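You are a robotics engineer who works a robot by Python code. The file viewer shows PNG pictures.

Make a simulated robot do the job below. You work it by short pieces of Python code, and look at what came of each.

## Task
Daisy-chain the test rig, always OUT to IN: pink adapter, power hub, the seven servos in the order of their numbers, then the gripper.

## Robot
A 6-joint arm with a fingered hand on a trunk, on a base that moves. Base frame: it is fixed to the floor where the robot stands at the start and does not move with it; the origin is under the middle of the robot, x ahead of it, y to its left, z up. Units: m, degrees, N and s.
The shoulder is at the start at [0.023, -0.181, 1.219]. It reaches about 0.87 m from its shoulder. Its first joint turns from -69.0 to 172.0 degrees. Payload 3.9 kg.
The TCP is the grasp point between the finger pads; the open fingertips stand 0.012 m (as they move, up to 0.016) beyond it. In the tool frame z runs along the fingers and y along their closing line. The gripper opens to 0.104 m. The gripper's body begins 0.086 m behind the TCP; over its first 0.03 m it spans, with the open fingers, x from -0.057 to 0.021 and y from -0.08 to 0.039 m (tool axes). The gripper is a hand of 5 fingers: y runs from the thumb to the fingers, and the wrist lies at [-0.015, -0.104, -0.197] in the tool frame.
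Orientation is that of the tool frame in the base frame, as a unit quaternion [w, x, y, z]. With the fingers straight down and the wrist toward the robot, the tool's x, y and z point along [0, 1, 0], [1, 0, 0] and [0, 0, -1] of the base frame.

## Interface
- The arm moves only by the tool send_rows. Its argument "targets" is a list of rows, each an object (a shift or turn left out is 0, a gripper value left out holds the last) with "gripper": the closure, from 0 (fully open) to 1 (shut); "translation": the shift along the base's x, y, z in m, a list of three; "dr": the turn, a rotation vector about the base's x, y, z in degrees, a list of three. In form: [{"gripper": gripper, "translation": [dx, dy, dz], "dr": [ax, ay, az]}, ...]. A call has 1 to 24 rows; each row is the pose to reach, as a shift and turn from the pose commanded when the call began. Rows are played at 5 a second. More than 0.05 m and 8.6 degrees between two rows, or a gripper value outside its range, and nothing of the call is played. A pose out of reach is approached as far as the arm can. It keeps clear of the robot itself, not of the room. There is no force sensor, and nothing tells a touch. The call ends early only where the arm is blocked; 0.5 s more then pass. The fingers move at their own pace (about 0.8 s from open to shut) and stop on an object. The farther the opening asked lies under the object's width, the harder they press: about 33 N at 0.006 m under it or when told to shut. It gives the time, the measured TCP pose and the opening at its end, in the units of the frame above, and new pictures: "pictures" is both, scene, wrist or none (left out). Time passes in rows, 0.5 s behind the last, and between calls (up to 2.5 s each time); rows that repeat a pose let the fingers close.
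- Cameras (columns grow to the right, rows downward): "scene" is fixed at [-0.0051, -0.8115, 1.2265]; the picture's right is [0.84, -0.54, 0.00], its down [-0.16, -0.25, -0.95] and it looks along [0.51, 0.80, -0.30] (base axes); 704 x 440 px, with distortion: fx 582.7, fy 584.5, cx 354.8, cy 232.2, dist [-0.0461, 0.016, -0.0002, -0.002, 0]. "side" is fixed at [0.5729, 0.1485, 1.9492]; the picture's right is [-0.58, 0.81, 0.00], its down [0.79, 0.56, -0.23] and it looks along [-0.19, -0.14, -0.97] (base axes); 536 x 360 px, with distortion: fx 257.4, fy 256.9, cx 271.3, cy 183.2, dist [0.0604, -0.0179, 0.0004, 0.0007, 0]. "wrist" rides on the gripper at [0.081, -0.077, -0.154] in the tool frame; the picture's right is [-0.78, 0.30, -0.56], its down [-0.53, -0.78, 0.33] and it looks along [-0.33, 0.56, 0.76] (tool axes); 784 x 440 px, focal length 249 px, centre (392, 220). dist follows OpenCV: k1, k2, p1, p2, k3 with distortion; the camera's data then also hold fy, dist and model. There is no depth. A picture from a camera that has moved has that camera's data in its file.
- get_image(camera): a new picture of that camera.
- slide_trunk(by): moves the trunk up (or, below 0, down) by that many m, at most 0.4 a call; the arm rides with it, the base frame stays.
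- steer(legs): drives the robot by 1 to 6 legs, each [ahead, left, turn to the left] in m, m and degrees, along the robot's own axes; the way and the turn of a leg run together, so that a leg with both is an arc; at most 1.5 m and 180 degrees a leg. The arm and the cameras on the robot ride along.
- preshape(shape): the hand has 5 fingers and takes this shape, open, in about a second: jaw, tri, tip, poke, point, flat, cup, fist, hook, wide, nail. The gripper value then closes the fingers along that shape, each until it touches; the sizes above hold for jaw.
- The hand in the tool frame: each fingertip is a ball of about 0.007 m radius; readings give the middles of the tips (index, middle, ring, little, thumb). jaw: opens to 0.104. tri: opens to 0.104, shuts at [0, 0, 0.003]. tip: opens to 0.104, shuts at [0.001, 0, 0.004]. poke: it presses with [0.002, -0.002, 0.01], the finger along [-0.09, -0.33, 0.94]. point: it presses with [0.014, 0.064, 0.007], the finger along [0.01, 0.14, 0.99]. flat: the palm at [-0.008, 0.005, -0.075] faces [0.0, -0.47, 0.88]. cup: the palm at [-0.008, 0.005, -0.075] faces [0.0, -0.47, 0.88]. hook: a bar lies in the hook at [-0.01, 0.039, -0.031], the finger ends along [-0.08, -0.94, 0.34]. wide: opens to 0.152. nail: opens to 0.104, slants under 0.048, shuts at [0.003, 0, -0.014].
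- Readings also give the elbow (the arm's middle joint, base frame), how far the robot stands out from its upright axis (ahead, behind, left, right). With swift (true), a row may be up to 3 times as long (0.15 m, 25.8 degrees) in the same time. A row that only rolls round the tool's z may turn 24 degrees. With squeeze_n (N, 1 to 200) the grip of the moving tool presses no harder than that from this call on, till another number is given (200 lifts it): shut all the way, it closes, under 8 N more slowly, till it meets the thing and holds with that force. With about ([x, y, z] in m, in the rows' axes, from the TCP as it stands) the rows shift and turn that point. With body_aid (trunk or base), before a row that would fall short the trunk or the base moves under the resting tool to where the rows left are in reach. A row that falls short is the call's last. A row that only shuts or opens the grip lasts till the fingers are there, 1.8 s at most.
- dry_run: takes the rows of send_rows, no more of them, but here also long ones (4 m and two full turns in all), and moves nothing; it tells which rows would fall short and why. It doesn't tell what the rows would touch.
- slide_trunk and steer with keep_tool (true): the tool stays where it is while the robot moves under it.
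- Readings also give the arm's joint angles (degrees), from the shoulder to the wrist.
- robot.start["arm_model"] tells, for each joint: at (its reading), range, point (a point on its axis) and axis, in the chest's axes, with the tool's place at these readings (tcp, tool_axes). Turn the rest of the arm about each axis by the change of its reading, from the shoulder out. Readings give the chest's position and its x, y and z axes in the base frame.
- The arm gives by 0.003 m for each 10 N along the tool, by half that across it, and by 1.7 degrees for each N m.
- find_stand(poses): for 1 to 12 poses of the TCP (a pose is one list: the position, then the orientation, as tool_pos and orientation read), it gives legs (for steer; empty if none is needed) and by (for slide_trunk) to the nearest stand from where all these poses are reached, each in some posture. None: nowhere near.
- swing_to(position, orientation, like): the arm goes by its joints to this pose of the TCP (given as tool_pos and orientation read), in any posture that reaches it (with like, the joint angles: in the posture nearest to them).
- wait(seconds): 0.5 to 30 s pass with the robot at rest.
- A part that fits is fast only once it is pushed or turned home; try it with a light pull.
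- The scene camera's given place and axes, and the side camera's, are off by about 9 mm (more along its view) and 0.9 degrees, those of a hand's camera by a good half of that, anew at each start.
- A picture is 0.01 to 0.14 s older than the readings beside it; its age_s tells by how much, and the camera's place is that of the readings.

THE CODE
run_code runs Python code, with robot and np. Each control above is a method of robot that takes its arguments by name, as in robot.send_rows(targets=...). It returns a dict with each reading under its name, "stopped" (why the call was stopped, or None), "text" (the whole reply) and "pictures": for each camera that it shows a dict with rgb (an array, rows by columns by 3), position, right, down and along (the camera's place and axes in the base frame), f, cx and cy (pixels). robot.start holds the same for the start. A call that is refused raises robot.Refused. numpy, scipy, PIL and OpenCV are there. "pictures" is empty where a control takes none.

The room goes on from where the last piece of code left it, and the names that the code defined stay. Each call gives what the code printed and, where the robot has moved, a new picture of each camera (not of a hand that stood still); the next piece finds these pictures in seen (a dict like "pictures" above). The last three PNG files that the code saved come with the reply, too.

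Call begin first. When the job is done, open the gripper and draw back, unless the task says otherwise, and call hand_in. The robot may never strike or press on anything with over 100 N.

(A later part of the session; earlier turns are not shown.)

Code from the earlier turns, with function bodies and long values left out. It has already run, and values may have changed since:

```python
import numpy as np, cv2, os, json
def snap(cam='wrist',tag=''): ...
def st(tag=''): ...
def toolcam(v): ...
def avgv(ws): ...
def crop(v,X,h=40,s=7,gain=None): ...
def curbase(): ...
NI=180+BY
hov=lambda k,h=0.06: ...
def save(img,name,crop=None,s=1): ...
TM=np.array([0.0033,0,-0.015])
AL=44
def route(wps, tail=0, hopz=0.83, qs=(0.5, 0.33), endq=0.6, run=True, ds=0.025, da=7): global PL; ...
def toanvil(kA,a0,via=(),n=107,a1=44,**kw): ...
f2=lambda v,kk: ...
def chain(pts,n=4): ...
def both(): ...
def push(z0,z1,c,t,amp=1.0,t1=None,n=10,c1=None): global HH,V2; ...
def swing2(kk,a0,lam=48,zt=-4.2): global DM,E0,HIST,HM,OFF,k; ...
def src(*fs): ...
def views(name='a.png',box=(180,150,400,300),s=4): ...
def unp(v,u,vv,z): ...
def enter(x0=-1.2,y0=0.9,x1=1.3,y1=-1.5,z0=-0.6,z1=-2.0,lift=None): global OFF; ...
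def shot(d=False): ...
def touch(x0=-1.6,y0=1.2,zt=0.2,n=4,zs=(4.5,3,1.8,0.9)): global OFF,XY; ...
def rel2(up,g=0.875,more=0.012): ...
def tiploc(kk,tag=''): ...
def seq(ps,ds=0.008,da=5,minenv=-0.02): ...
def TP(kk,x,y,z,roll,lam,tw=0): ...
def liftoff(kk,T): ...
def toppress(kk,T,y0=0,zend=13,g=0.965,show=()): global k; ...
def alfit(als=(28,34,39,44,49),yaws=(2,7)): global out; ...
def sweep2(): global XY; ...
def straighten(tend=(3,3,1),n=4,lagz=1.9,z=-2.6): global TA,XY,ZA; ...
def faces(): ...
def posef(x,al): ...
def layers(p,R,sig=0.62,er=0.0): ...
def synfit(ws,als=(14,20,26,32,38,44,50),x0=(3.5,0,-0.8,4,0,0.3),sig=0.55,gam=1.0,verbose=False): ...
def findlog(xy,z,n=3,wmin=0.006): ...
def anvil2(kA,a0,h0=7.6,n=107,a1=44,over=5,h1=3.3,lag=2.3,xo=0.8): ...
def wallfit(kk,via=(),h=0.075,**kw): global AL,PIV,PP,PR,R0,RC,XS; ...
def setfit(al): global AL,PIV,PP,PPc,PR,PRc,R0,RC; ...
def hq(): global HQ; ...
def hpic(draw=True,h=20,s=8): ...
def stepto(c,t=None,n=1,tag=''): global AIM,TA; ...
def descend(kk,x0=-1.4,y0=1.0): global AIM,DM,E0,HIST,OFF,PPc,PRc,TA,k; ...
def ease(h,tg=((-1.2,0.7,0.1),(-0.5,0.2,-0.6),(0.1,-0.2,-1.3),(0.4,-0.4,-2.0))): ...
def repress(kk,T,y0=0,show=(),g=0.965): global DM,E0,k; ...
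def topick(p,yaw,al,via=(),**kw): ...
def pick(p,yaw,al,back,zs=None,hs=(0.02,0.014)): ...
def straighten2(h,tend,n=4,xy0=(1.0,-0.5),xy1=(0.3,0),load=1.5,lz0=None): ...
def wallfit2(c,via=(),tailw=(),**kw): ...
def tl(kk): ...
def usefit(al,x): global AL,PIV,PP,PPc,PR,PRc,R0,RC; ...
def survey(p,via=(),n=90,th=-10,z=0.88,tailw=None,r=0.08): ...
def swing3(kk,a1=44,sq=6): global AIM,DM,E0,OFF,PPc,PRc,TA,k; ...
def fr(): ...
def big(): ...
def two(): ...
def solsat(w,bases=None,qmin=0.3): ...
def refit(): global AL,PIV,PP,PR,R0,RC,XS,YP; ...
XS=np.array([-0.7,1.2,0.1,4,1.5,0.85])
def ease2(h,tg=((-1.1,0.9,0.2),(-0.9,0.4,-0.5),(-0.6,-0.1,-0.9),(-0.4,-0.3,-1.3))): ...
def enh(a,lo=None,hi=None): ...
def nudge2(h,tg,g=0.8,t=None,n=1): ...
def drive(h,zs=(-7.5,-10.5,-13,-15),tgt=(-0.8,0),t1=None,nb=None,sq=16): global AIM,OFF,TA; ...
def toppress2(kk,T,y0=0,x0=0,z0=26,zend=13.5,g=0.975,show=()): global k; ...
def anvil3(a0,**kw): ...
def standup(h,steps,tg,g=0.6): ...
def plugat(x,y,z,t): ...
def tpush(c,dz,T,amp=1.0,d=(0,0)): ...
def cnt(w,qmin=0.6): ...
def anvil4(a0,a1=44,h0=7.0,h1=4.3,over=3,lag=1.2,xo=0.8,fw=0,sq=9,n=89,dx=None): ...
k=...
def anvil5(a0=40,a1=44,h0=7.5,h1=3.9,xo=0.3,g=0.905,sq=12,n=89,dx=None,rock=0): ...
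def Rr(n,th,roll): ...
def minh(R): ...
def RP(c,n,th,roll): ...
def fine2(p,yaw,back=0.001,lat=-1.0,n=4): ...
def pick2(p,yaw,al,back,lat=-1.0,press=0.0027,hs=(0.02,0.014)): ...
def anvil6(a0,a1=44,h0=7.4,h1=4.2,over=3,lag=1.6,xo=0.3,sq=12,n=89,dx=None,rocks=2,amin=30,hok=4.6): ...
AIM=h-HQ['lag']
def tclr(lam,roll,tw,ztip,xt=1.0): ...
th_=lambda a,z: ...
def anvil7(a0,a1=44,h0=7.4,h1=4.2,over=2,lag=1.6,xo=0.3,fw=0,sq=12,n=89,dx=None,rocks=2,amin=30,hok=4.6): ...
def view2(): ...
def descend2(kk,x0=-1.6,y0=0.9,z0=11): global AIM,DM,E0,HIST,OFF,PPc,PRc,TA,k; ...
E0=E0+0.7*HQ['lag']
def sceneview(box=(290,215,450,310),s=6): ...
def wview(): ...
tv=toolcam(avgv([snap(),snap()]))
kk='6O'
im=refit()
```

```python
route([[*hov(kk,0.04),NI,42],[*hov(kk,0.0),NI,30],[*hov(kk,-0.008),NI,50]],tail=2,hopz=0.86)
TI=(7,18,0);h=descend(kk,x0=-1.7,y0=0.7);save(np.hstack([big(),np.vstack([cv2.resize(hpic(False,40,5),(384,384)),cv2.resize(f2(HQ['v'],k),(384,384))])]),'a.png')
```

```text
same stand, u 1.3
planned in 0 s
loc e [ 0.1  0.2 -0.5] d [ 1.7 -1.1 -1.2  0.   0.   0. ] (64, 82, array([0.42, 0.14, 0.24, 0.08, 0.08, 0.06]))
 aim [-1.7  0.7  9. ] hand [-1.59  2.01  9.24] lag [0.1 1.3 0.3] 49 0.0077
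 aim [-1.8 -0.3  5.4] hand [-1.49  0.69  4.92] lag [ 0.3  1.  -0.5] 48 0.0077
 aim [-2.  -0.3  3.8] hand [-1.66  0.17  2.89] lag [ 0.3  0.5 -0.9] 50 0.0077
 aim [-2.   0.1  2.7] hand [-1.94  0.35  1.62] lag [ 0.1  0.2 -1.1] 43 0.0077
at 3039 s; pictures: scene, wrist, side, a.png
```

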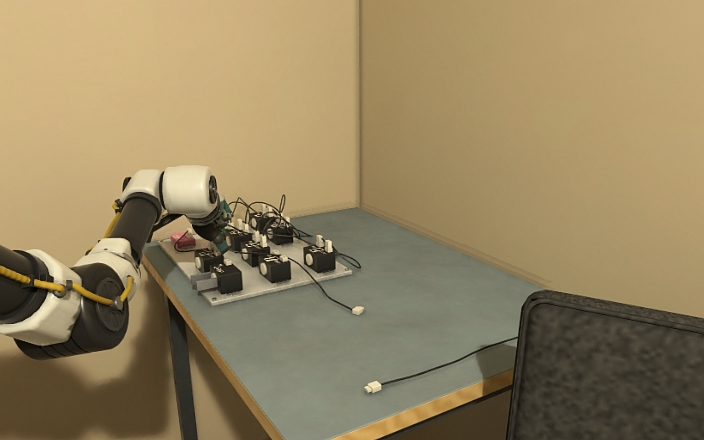

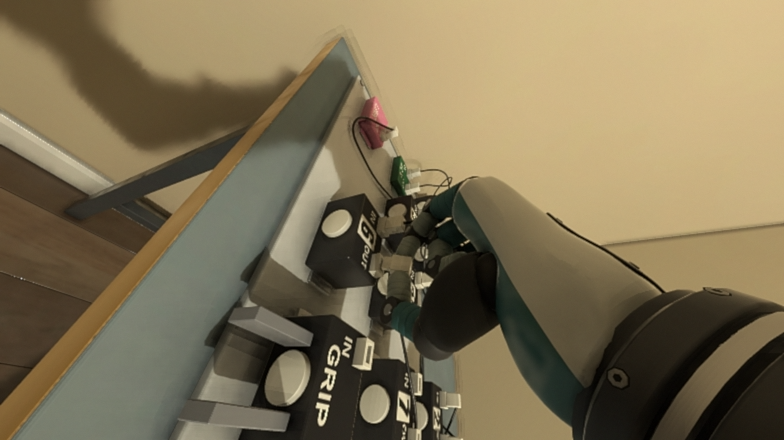

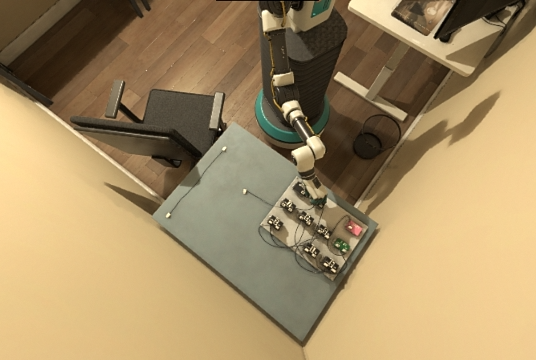

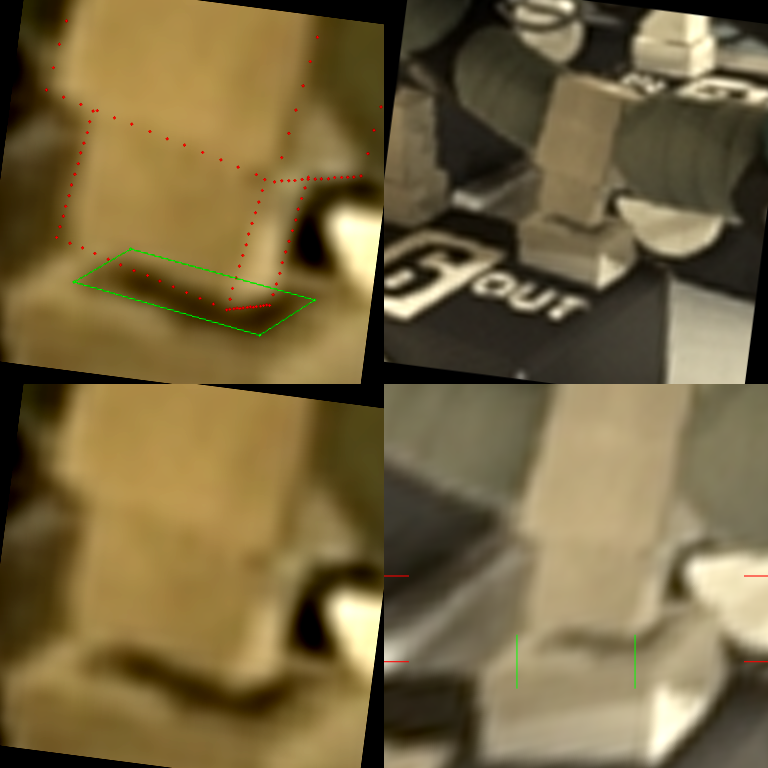

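```python
h,im=ease2(h,tg=((-1.7,0.5,0.7),(-1.5,0.4,-0.2),(-1.2,0.2,-1.0)));save(im,'a.png')
```

```text
aim [-1.8  0.2  1.8] hand [-0.54  1.14  0.99] lag [ 1.2  0.9 -0.8] 48 0.0073
 aim [-2.  -0.1  0.7] hand [-0.79  0.77  0.25] lag [ 1.2  0.9 -0.5] 48 0.0067
 aim [-2.  -0.5 -0.1] hand [-1.25  0.19 -0.29] lag [ 0.8  0.6 -0.2] 49 0.0066
at 3041 s; pictures: scene, wrist, side, a.png
```

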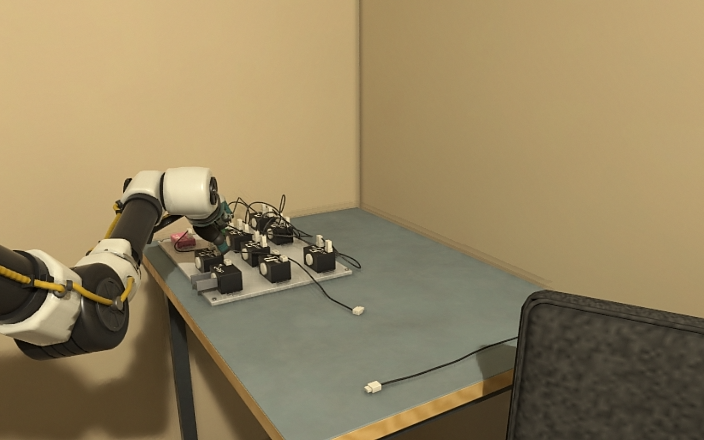

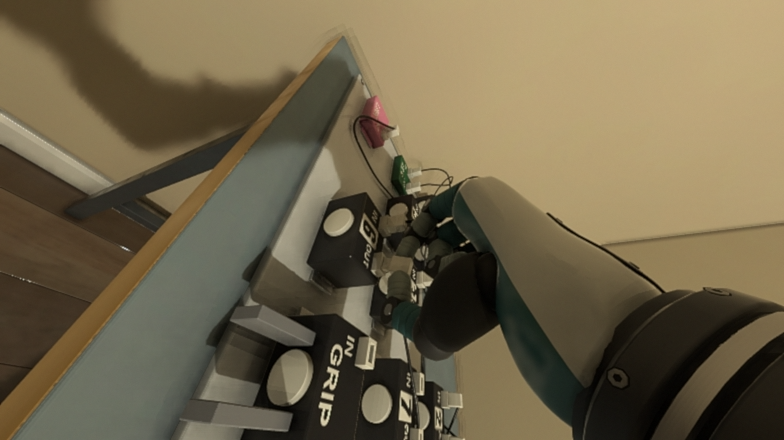

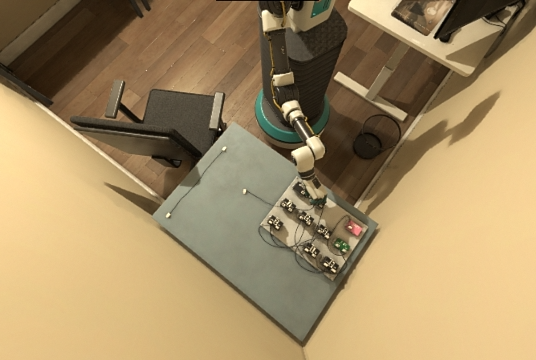

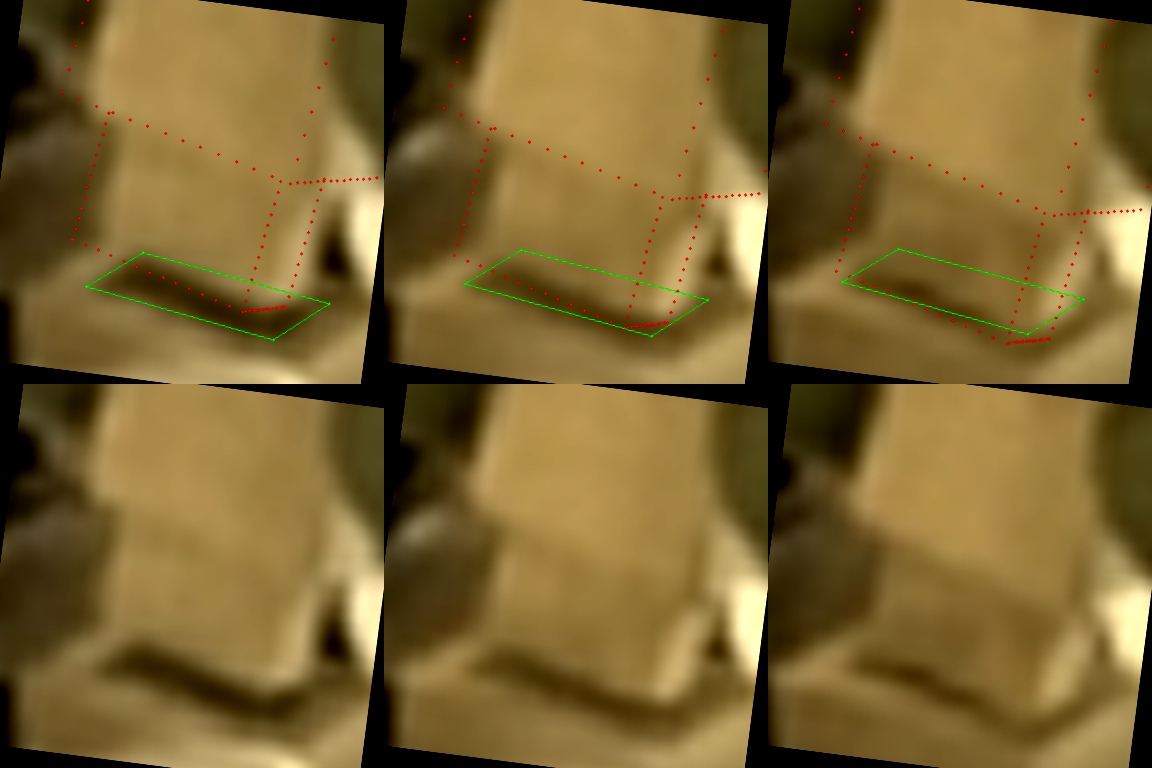

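```python
ims=[];st()
h=stepto(AIM+[0,0.6,1.3]);ims.append(big())
h=stepto(AIM+[0,0.7,0.0]);ims.append(big())
save(np.hstack(ims),'a.png');st()
```

```text
dp [0.5 1.2 0.5] w 0.0066 [0.0036, 0.0097, -0.0137] [0.0023, -0.011, -0.0149]
 aim [-2.   0.1  1.2] hand [-1.3   0.31 -0.05] lag [ 0.7  0.2 -1.3] 47 0.0067
 aim [-2.   0.8  1.2] hand [-1.31  0.39  0.1 ] lag [ 0.7 -0.4 -1.1] 45 0.0067
 dp [ 0.4  0.1 -0.4] w 0.0067 [0.003, 0.0092, -0.0135] [0.0023, -0.011, -0.0149]
at 3042 s; pictures: scene, wrist, side, a.png
```

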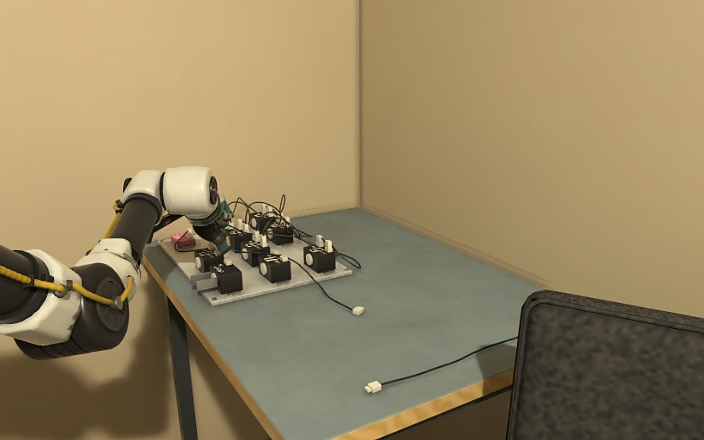

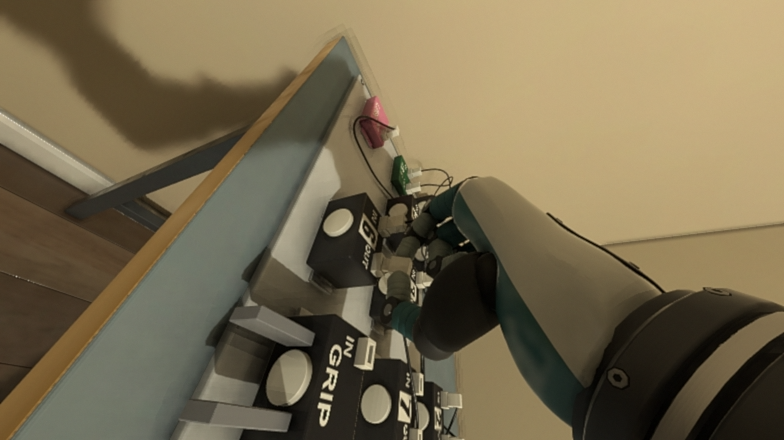

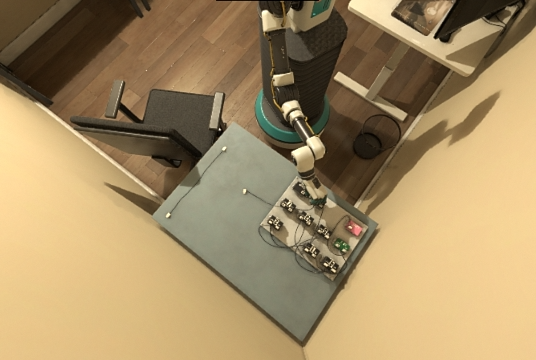

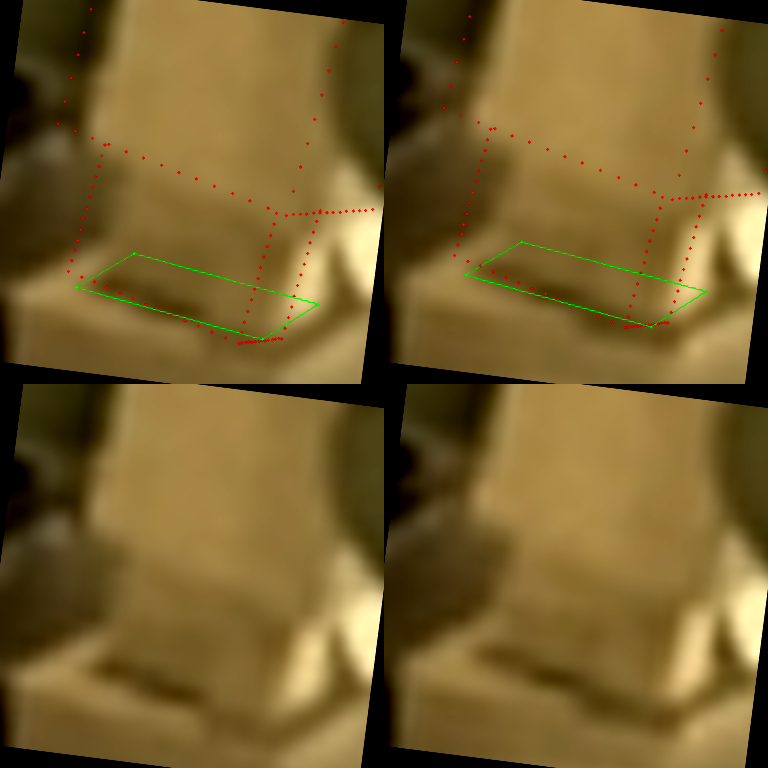

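```python
ims=[]
h=stepto(AIM+[0,0.8,0.7]);ims.append(big())
if h[1]<1.2: h=stepto(AIM+[0,0.6,0.0]);ims.append(big())
save(np.hstack(ims),'a.png');st()
```

```text
aim [-2.   1.6  1.9] hand [-1.44  1.44  1.32] lag [ 0.6 -0.2 -0.6] 47 0.0067
 dp [-0.9  0.9  0.2] w 0.0067 [0.003, 0.0092, -0.0135] [0.0023, -0.011, -0.0149]
at 3043 s; pictures: scene, wrist, side, a.png
```

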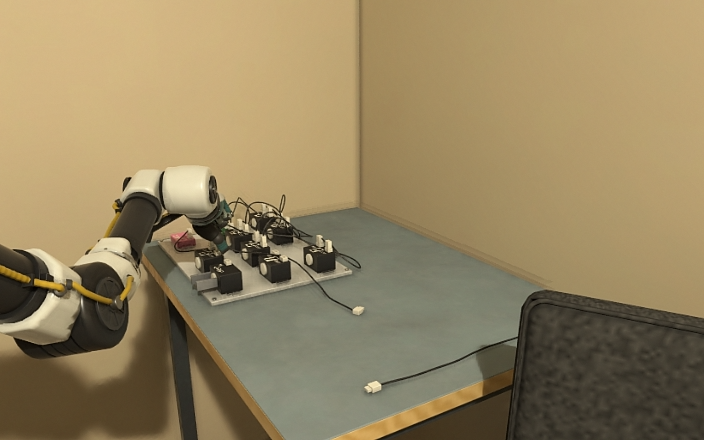

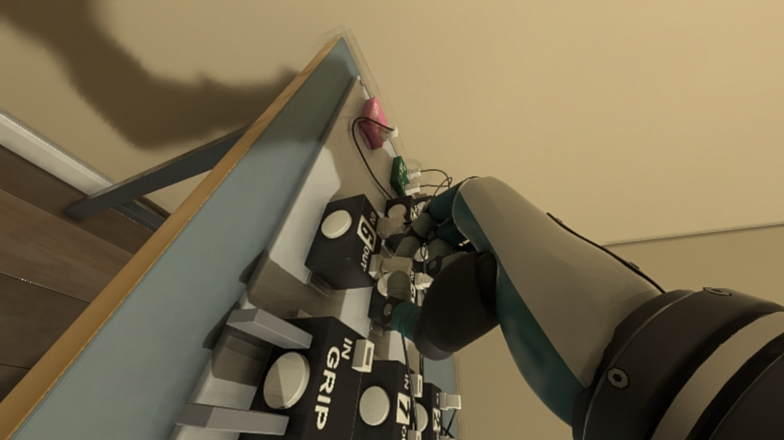

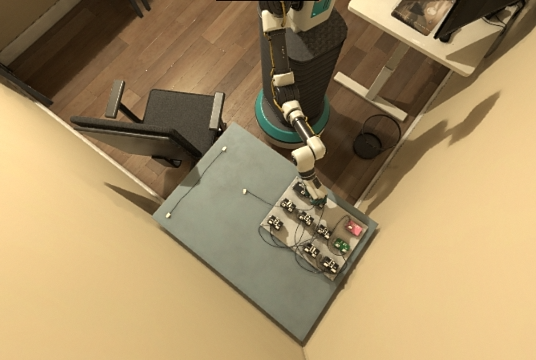

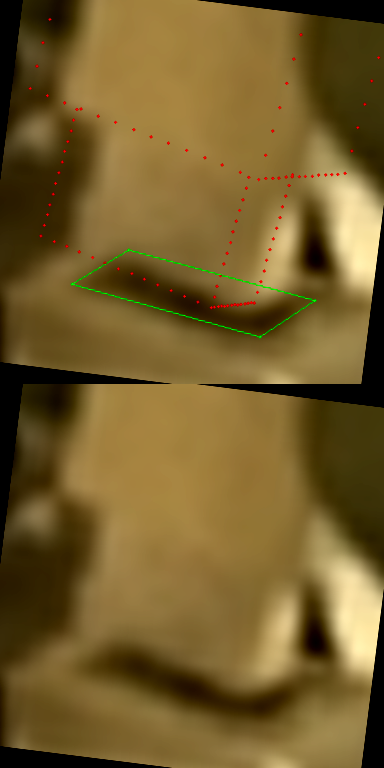

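```python
h,im=ease2(h,tg=((-1.5,1.6,0.2),(-1.3,1.5,-0.9)));save(im,'a.png')
```

```text
aim [-2.1  1.8  0.8] hand [-1.76  2.19  0.8 ] lag [ 0.3  0.4 -0. ] 49 0.0067
 aim [-1.8  1.5 -0.5] hand [-1.96  2.2   0.14] lag [-0.2  0.7  0.7] 48 0.0068
at 3044 s; pictures: scene, wrist, side, a.png
```

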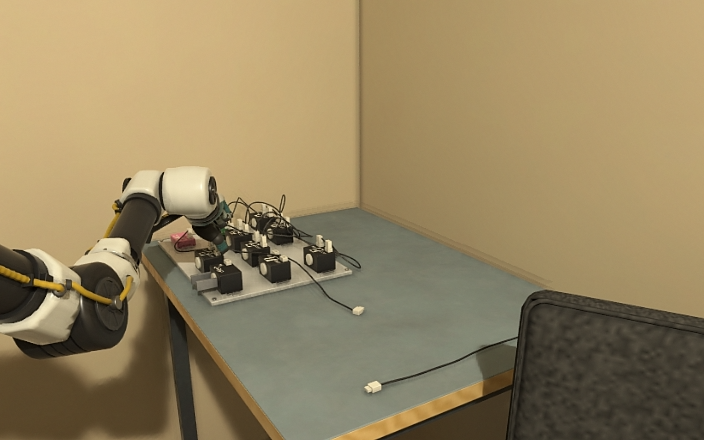

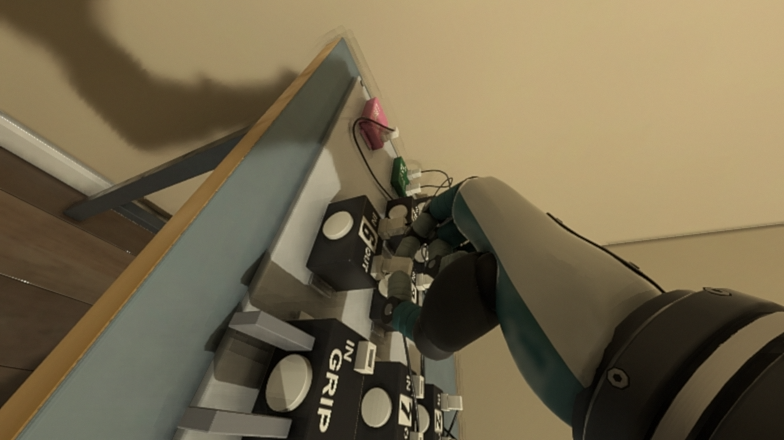

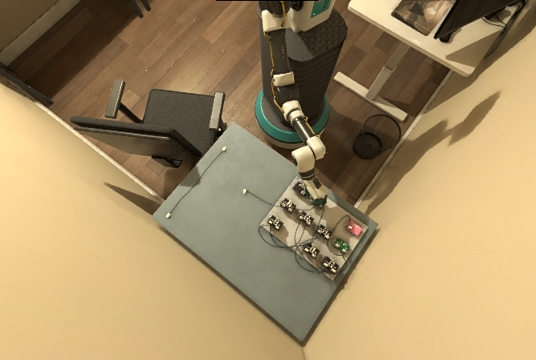

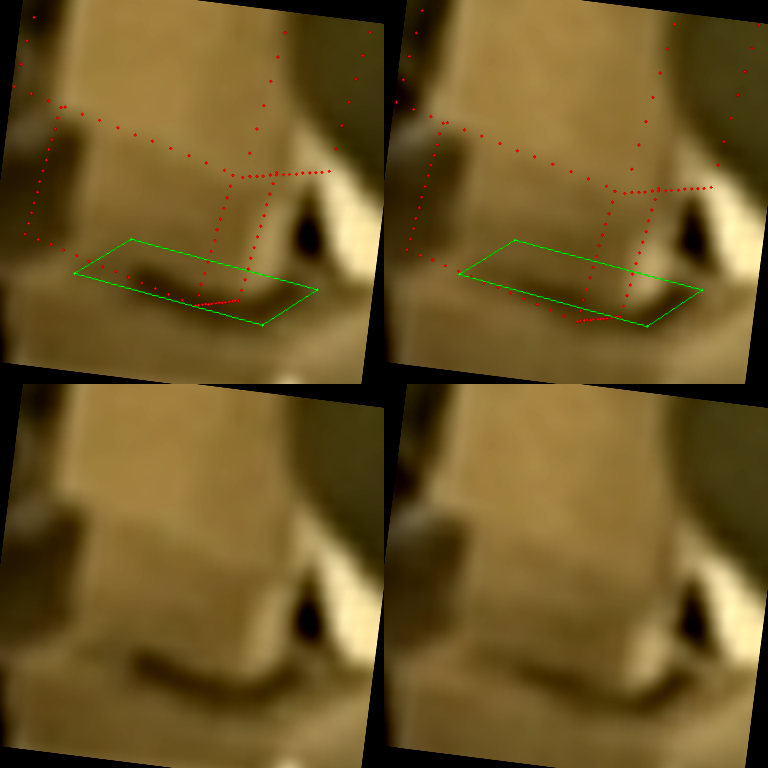

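```python
ims=[]
h=stepto(AIM+[0.3,-0.6,-0.2]);ims.append(big())
if h[1]>1.6: h=stepto(AIM+[0.2,-0.5,-0.3]);ims.append(big())
save(np.hstack(ims),'a.png')
```

```text
aim [-1.5  0.9 -0.7] hand [-1.41  2.06 -0.06] lag [0.1 1.2 0.7] 49 0.0062
 aim [-1.3  0.4 -1. ] hand [-1.71  1.48 -0.03] lag [-0.4  1.1  1. ] 47 0.0062
at 3045 s; pictures: scene, wrist, side, a.png
```

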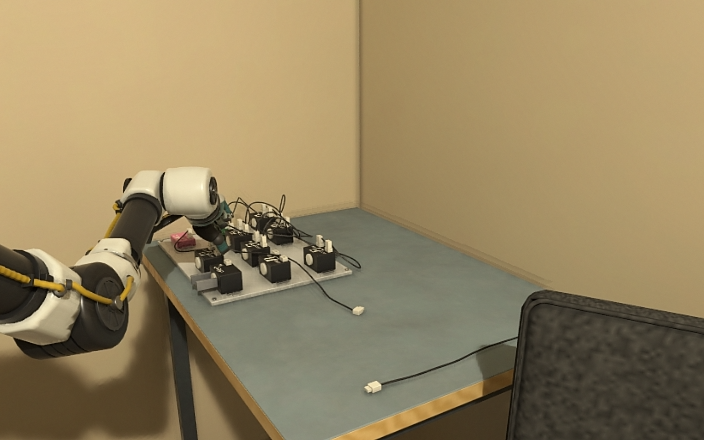

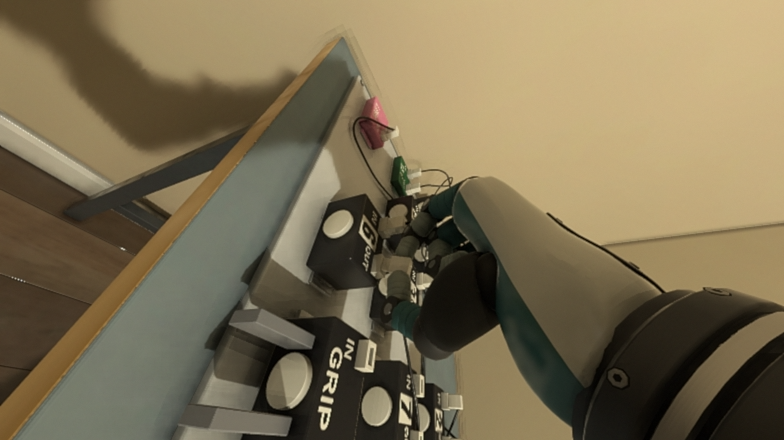

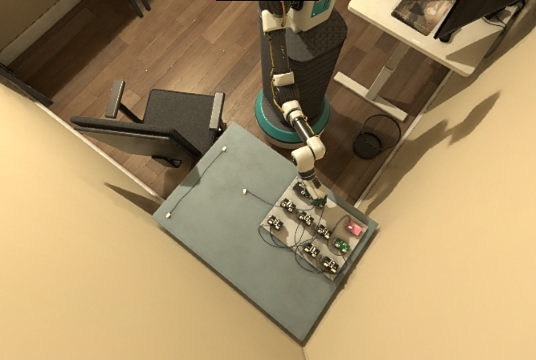

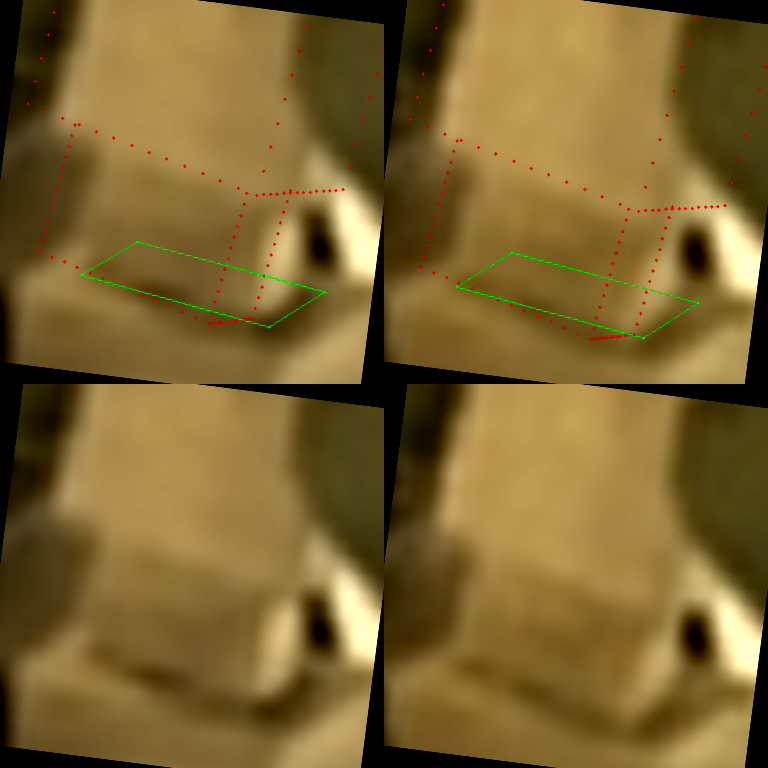

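```python
ims=[]
h=stepto(AIM+[0.8,-0.4,0.0]);ims.append(big())
h=stepto(AIM+[0.2,-0.2,-0.5]);ims.append(big())
save(np.hstack(ims),'a.png')
```

```text
aim [-0.5 -0.  -1. ] hand [-1.51  1.31 -0.22] lag [-1.   1.3  0.8] 49 0.0062
 aim [-0.3 -0.2 -1.5] hand [-1.28  1.4  -0.39] lag [-1.   1.6  1.1] 46 0.0062
at 3046 s; pictures: scene, wrist, side, a.png
```

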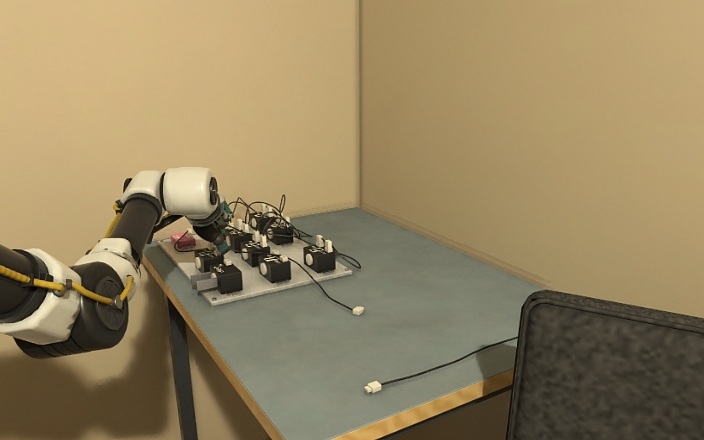

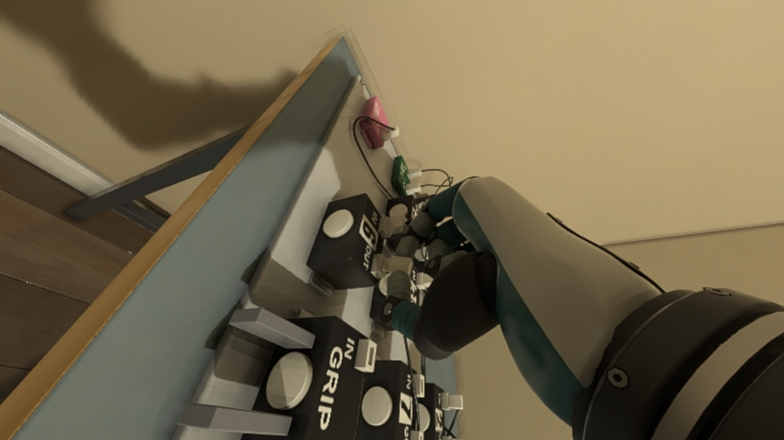

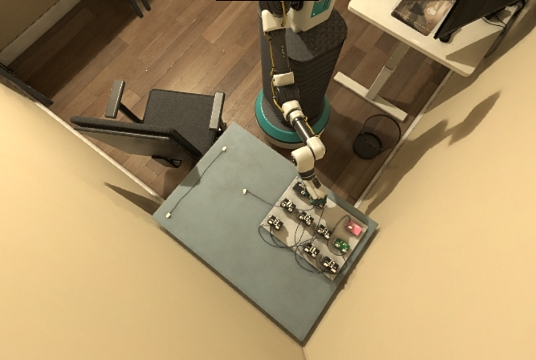

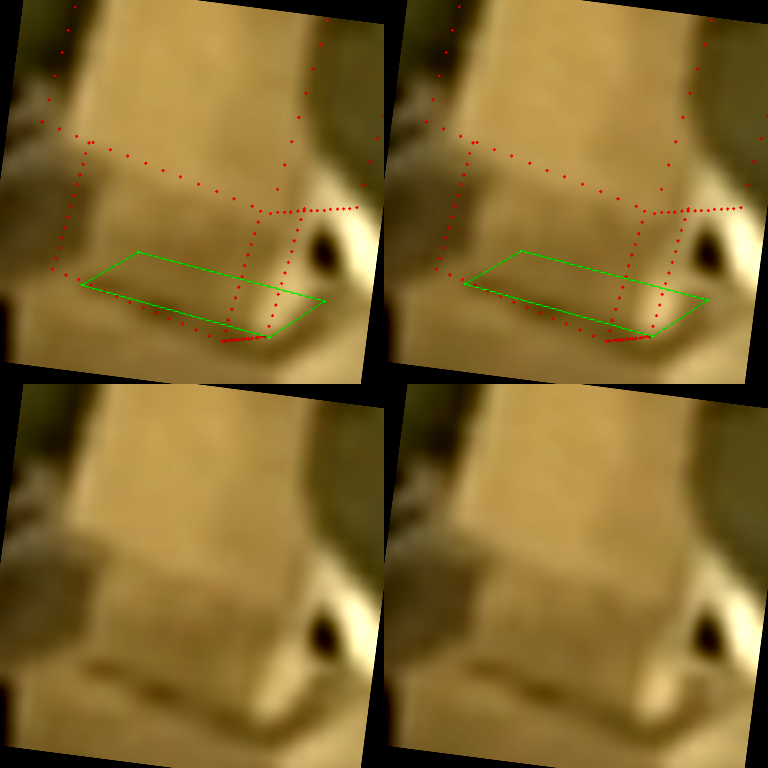

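```python
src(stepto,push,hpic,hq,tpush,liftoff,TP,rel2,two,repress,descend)
print(AIM,TA,k)
save(big(),'a.png')
```

```text
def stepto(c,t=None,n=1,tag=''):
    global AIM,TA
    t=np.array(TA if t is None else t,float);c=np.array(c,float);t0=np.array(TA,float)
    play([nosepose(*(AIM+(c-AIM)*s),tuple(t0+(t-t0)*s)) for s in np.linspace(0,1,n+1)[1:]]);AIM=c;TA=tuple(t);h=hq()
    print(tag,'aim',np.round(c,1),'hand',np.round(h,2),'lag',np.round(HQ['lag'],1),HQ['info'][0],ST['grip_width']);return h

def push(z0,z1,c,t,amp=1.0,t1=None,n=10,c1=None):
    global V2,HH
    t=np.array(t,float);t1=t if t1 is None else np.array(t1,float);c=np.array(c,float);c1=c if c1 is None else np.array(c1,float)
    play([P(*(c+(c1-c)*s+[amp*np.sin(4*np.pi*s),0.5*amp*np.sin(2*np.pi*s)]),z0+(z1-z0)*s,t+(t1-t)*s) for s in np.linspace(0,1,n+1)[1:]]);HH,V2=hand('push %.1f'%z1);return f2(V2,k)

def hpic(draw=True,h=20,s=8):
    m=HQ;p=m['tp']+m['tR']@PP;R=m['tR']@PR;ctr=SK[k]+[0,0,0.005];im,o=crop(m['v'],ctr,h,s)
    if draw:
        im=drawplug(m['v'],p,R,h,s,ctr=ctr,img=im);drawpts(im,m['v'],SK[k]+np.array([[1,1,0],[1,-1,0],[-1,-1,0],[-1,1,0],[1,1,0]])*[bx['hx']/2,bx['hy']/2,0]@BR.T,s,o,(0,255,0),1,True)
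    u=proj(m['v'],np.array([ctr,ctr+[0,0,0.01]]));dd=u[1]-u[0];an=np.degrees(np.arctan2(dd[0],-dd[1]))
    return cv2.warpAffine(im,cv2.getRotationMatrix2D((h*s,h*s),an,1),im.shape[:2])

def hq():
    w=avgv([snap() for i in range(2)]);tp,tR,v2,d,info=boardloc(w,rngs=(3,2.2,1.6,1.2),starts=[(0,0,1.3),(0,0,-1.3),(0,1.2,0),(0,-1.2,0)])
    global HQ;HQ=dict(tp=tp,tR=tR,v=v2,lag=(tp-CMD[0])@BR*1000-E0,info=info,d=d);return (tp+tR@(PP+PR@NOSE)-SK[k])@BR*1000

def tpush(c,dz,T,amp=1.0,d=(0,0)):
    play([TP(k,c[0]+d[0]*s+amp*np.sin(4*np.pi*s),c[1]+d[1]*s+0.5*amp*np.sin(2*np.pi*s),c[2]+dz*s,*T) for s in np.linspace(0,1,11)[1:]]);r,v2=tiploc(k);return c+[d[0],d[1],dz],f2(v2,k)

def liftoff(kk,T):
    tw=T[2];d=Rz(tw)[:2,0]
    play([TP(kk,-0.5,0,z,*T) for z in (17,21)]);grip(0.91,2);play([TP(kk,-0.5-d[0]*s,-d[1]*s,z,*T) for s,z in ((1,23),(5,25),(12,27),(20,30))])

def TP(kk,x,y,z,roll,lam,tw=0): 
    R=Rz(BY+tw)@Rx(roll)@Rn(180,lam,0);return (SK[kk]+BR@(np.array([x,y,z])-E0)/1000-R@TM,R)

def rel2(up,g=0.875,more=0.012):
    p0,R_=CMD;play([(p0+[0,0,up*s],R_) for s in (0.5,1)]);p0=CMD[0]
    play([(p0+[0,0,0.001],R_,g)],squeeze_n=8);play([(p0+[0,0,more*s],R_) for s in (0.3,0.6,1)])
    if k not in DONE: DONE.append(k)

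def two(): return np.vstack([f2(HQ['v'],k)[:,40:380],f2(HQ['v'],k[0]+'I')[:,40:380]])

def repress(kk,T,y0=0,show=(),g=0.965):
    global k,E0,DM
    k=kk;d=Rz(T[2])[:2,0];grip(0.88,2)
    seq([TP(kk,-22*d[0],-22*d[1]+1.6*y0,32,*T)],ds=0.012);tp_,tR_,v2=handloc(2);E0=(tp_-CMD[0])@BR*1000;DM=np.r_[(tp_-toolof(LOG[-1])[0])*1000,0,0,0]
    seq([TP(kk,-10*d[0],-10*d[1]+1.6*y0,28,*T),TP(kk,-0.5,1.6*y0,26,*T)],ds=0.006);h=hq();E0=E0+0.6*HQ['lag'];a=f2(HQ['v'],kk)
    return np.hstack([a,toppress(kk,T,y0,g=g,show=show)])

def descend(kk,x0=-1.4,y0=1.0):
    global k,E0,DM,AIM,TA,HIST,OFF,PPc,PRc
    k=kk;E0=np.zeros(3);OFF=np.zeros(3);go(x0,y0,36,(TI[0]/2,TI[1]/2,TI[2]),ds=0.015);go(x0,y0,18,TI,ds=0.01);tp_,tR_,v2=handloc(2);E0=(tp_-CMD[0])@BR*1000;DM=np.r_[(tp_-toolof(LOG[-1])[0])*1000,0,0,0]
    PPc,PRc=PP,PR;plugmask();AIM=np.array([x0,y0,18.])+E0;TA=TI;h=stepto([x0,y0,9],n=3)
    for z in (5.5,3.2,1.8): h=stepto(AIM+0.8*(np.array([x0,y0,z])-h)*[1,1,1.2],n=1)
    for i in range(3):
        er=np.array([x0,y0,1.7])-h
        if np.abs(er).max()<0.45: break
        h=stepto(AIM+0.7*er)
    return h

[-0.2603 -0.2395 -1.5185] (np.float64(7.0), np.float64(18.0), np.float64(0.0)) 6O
at 3046 s; pictures: a.png
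```

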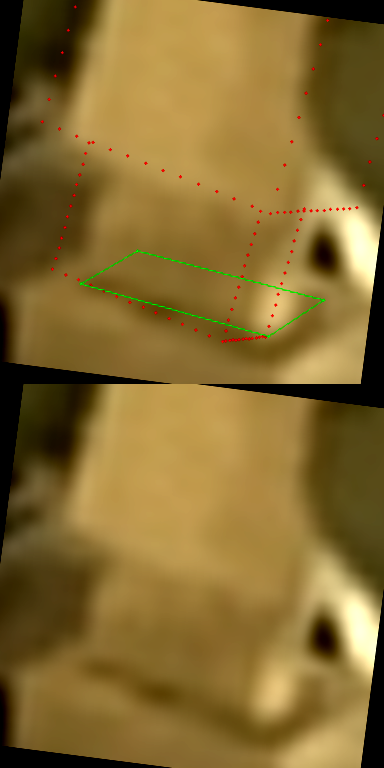

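```python
h=hq();print(h)
h,im=standup(h,(((7,14,0),-0.9),((7,10,0),-0.9),((8,6,0),-0.8)),(-1.2,1.3))
save(im,'a.png');save(two(),'b.png')
```

```text
[-1.2747  1.3905 -0.3852]
 aim [-0.2 -0.3 -2.4] hand [-0.51  0.53 -1.4 ] lag [-0.3  0.8  1. ] 47 0.0062
 aim [-0.6  0.2 -3.3] hand [-0.52  0.81 -1.66] lag [0.1 0.7 1.6] 37 0.0063
 aim [-1.   0.5 -4.1] hand [-0.16  0.97 -2.15] lag [0.9 0.5 2. ] 30 0.0063
at 3049 s; pictures: scene, wrist, side, a.png, b.png
```

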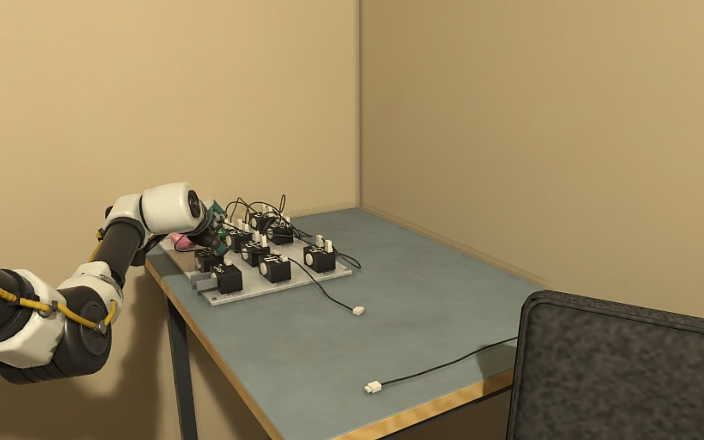

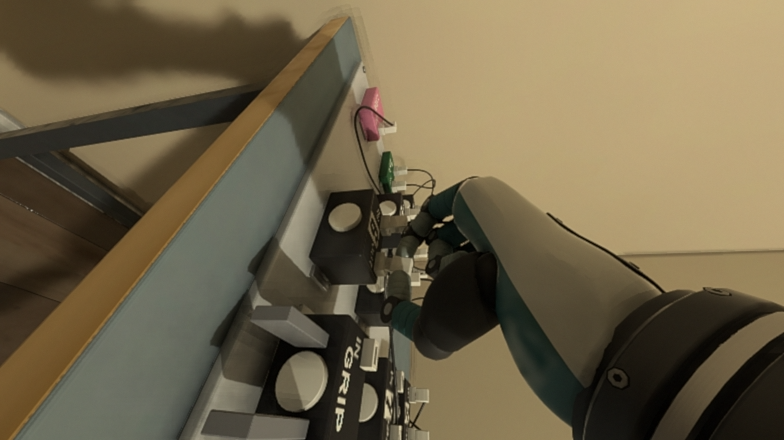

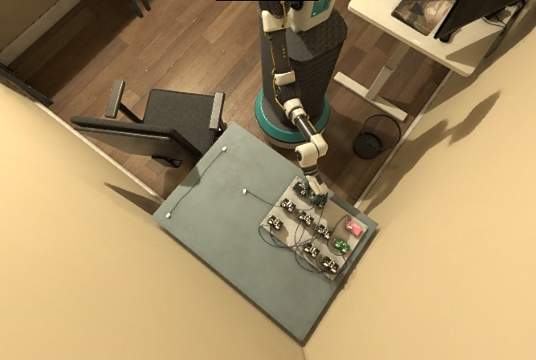

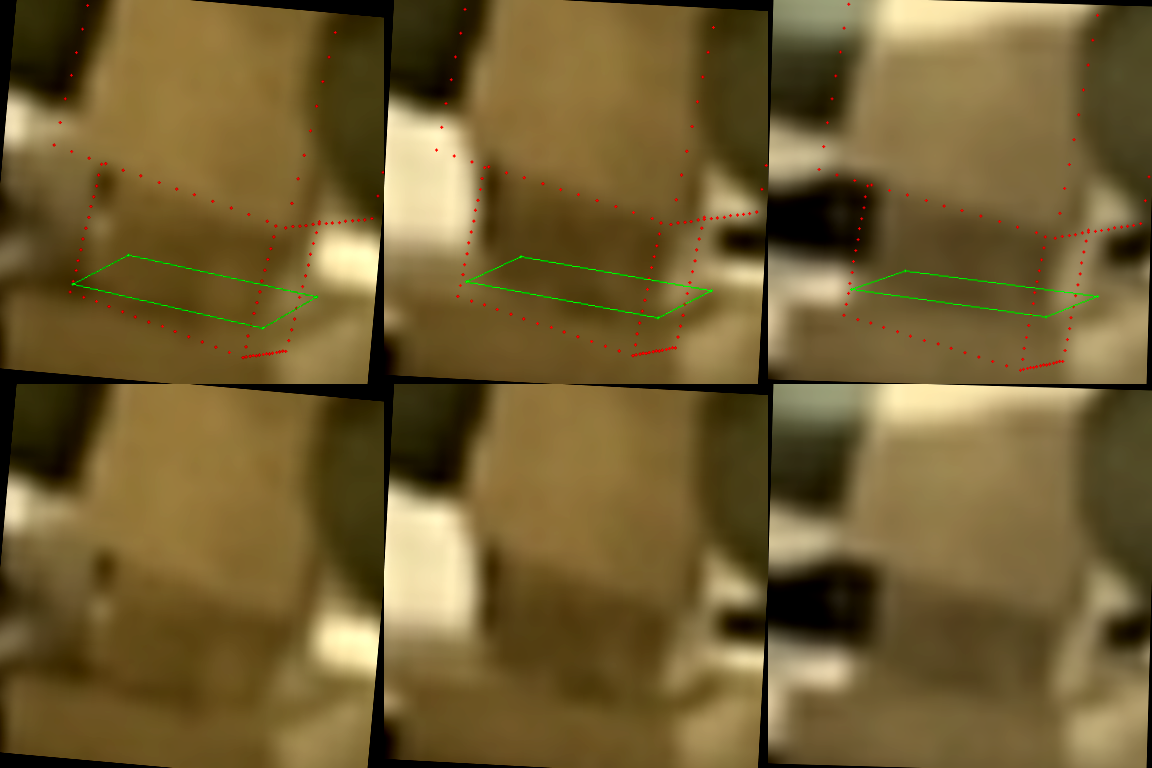

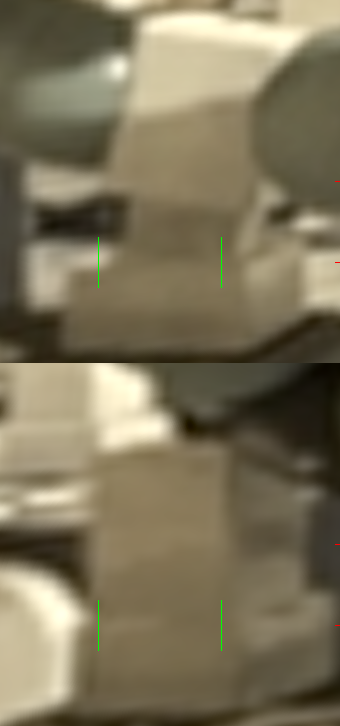

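```python
h,im=drive(h,zs=(-6.5,-8.5),tgt=(-1.2,1.0),t1=(9,5,0),sq=12,nb='6I')
save(im,'a.png');save(big(),'b.png')
```

```text
push -6.5 lag [1.8 0.6 3.3] hand [-0.18  1.03 -3.15] (34, 43) [0.42 0.16 0.15] 0.0065
push -8.5 lag [2.3 0.7 4.5] hand [-0.55  1.12 -3.97] (30, 36) [0.44 0.13 0.16] 0.0065
at 3053 s; pictures: scene, wrist, side, a.png, b.png
```

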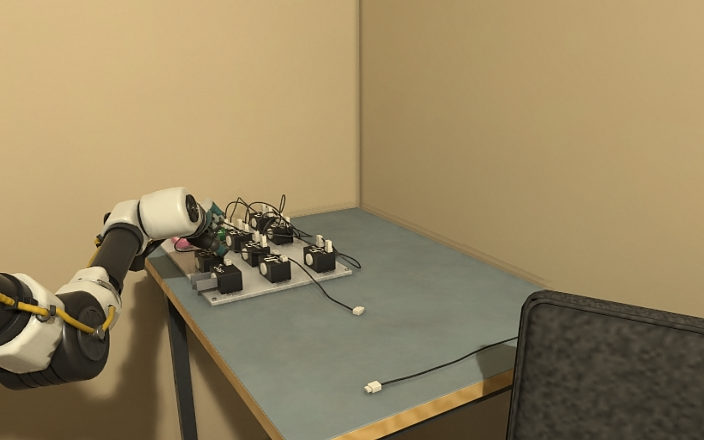

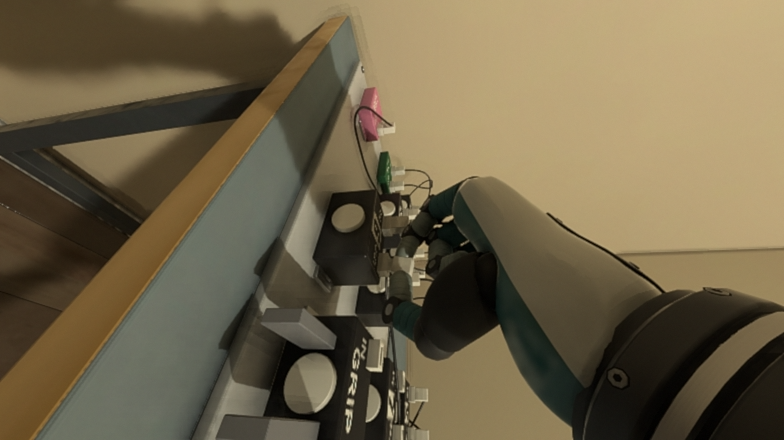

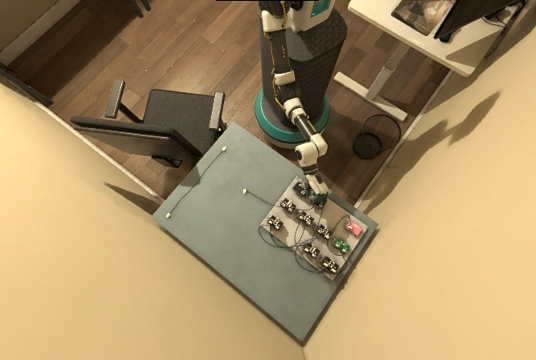

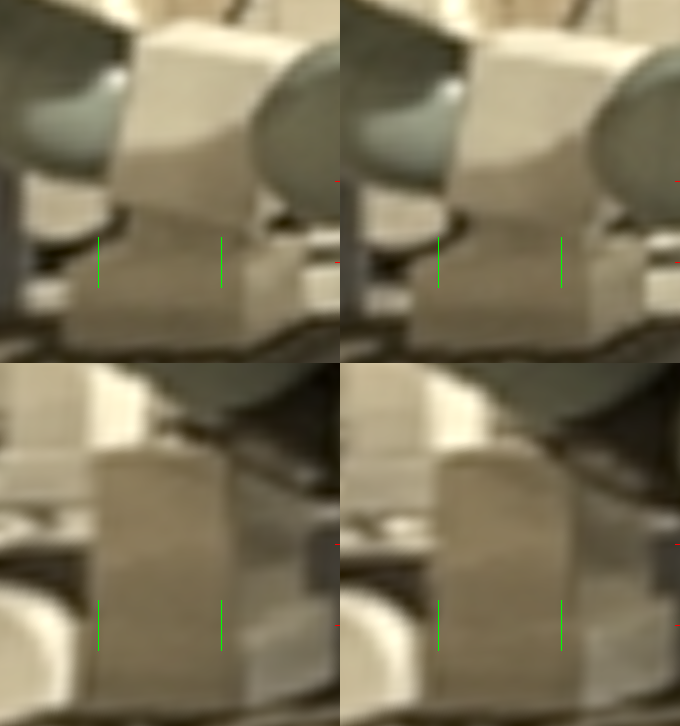

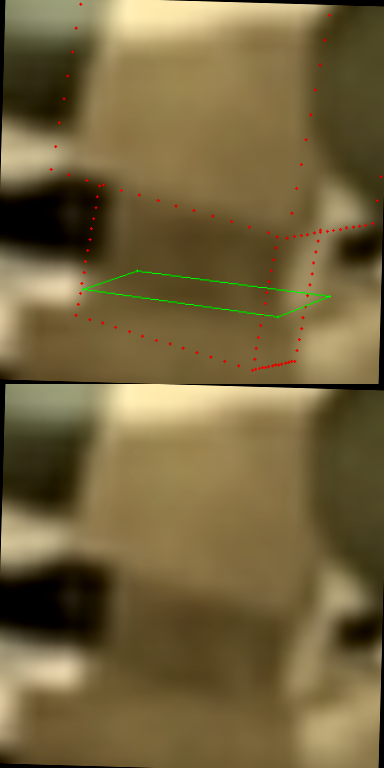

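```python
h,im=drive(h,zs=(-10.5,),tgt=(-1.4,1.4),t1=(7.5,4,0),sq=12,nb='6I')
save(im,'a.png')
```

```text
push -10.5 lag [ 2.4 -0.   6.3] hand [-1.27  0.79 -4.27] (33, 42) [0.43 0.15 0.16] 0.0066
at 3056 s; pictures: scene, wrist, side, a.png
```

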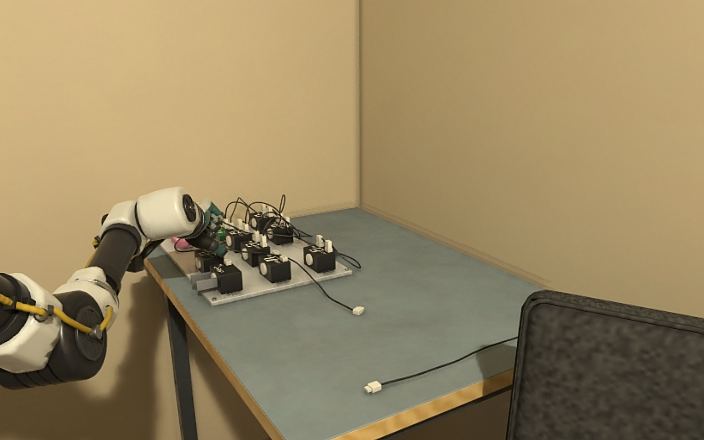

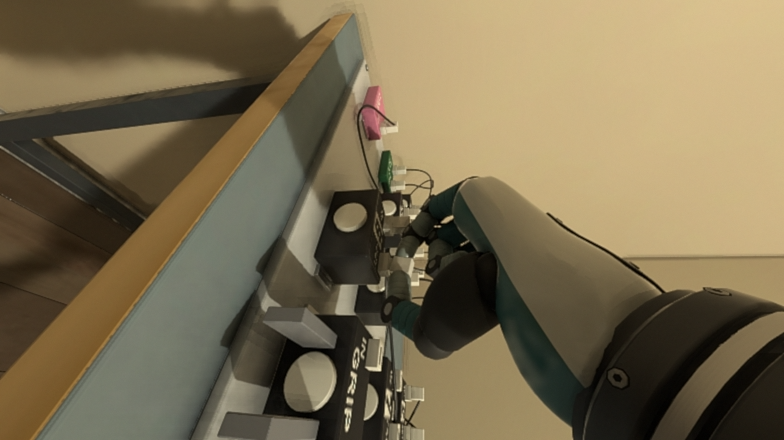

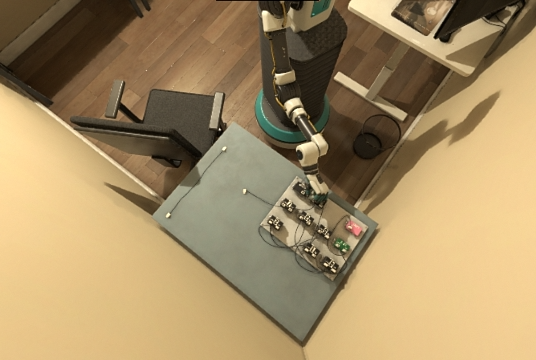

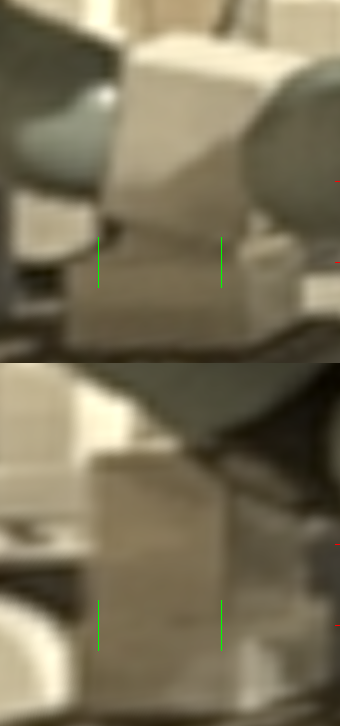

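```python
rel2(0.006,g=0.885,more=0.015)
T=(5,38,3)
seq([TP(k,-0.8,0,27,*T)],ds=0.004,da=3);hq();E0=E0+0.7*HQ['lag'];print(HQ['lag'],HQ['info'])
save(two(),'a.png')
```

```text
[ 0.1015  0.2235 -0.0529] (51, 67, array([0.4 , 0.12, 0.21, 0.07, 0.07, 0.06]))
at 3060 s; pictures: scene, wrist, side, a.png
```

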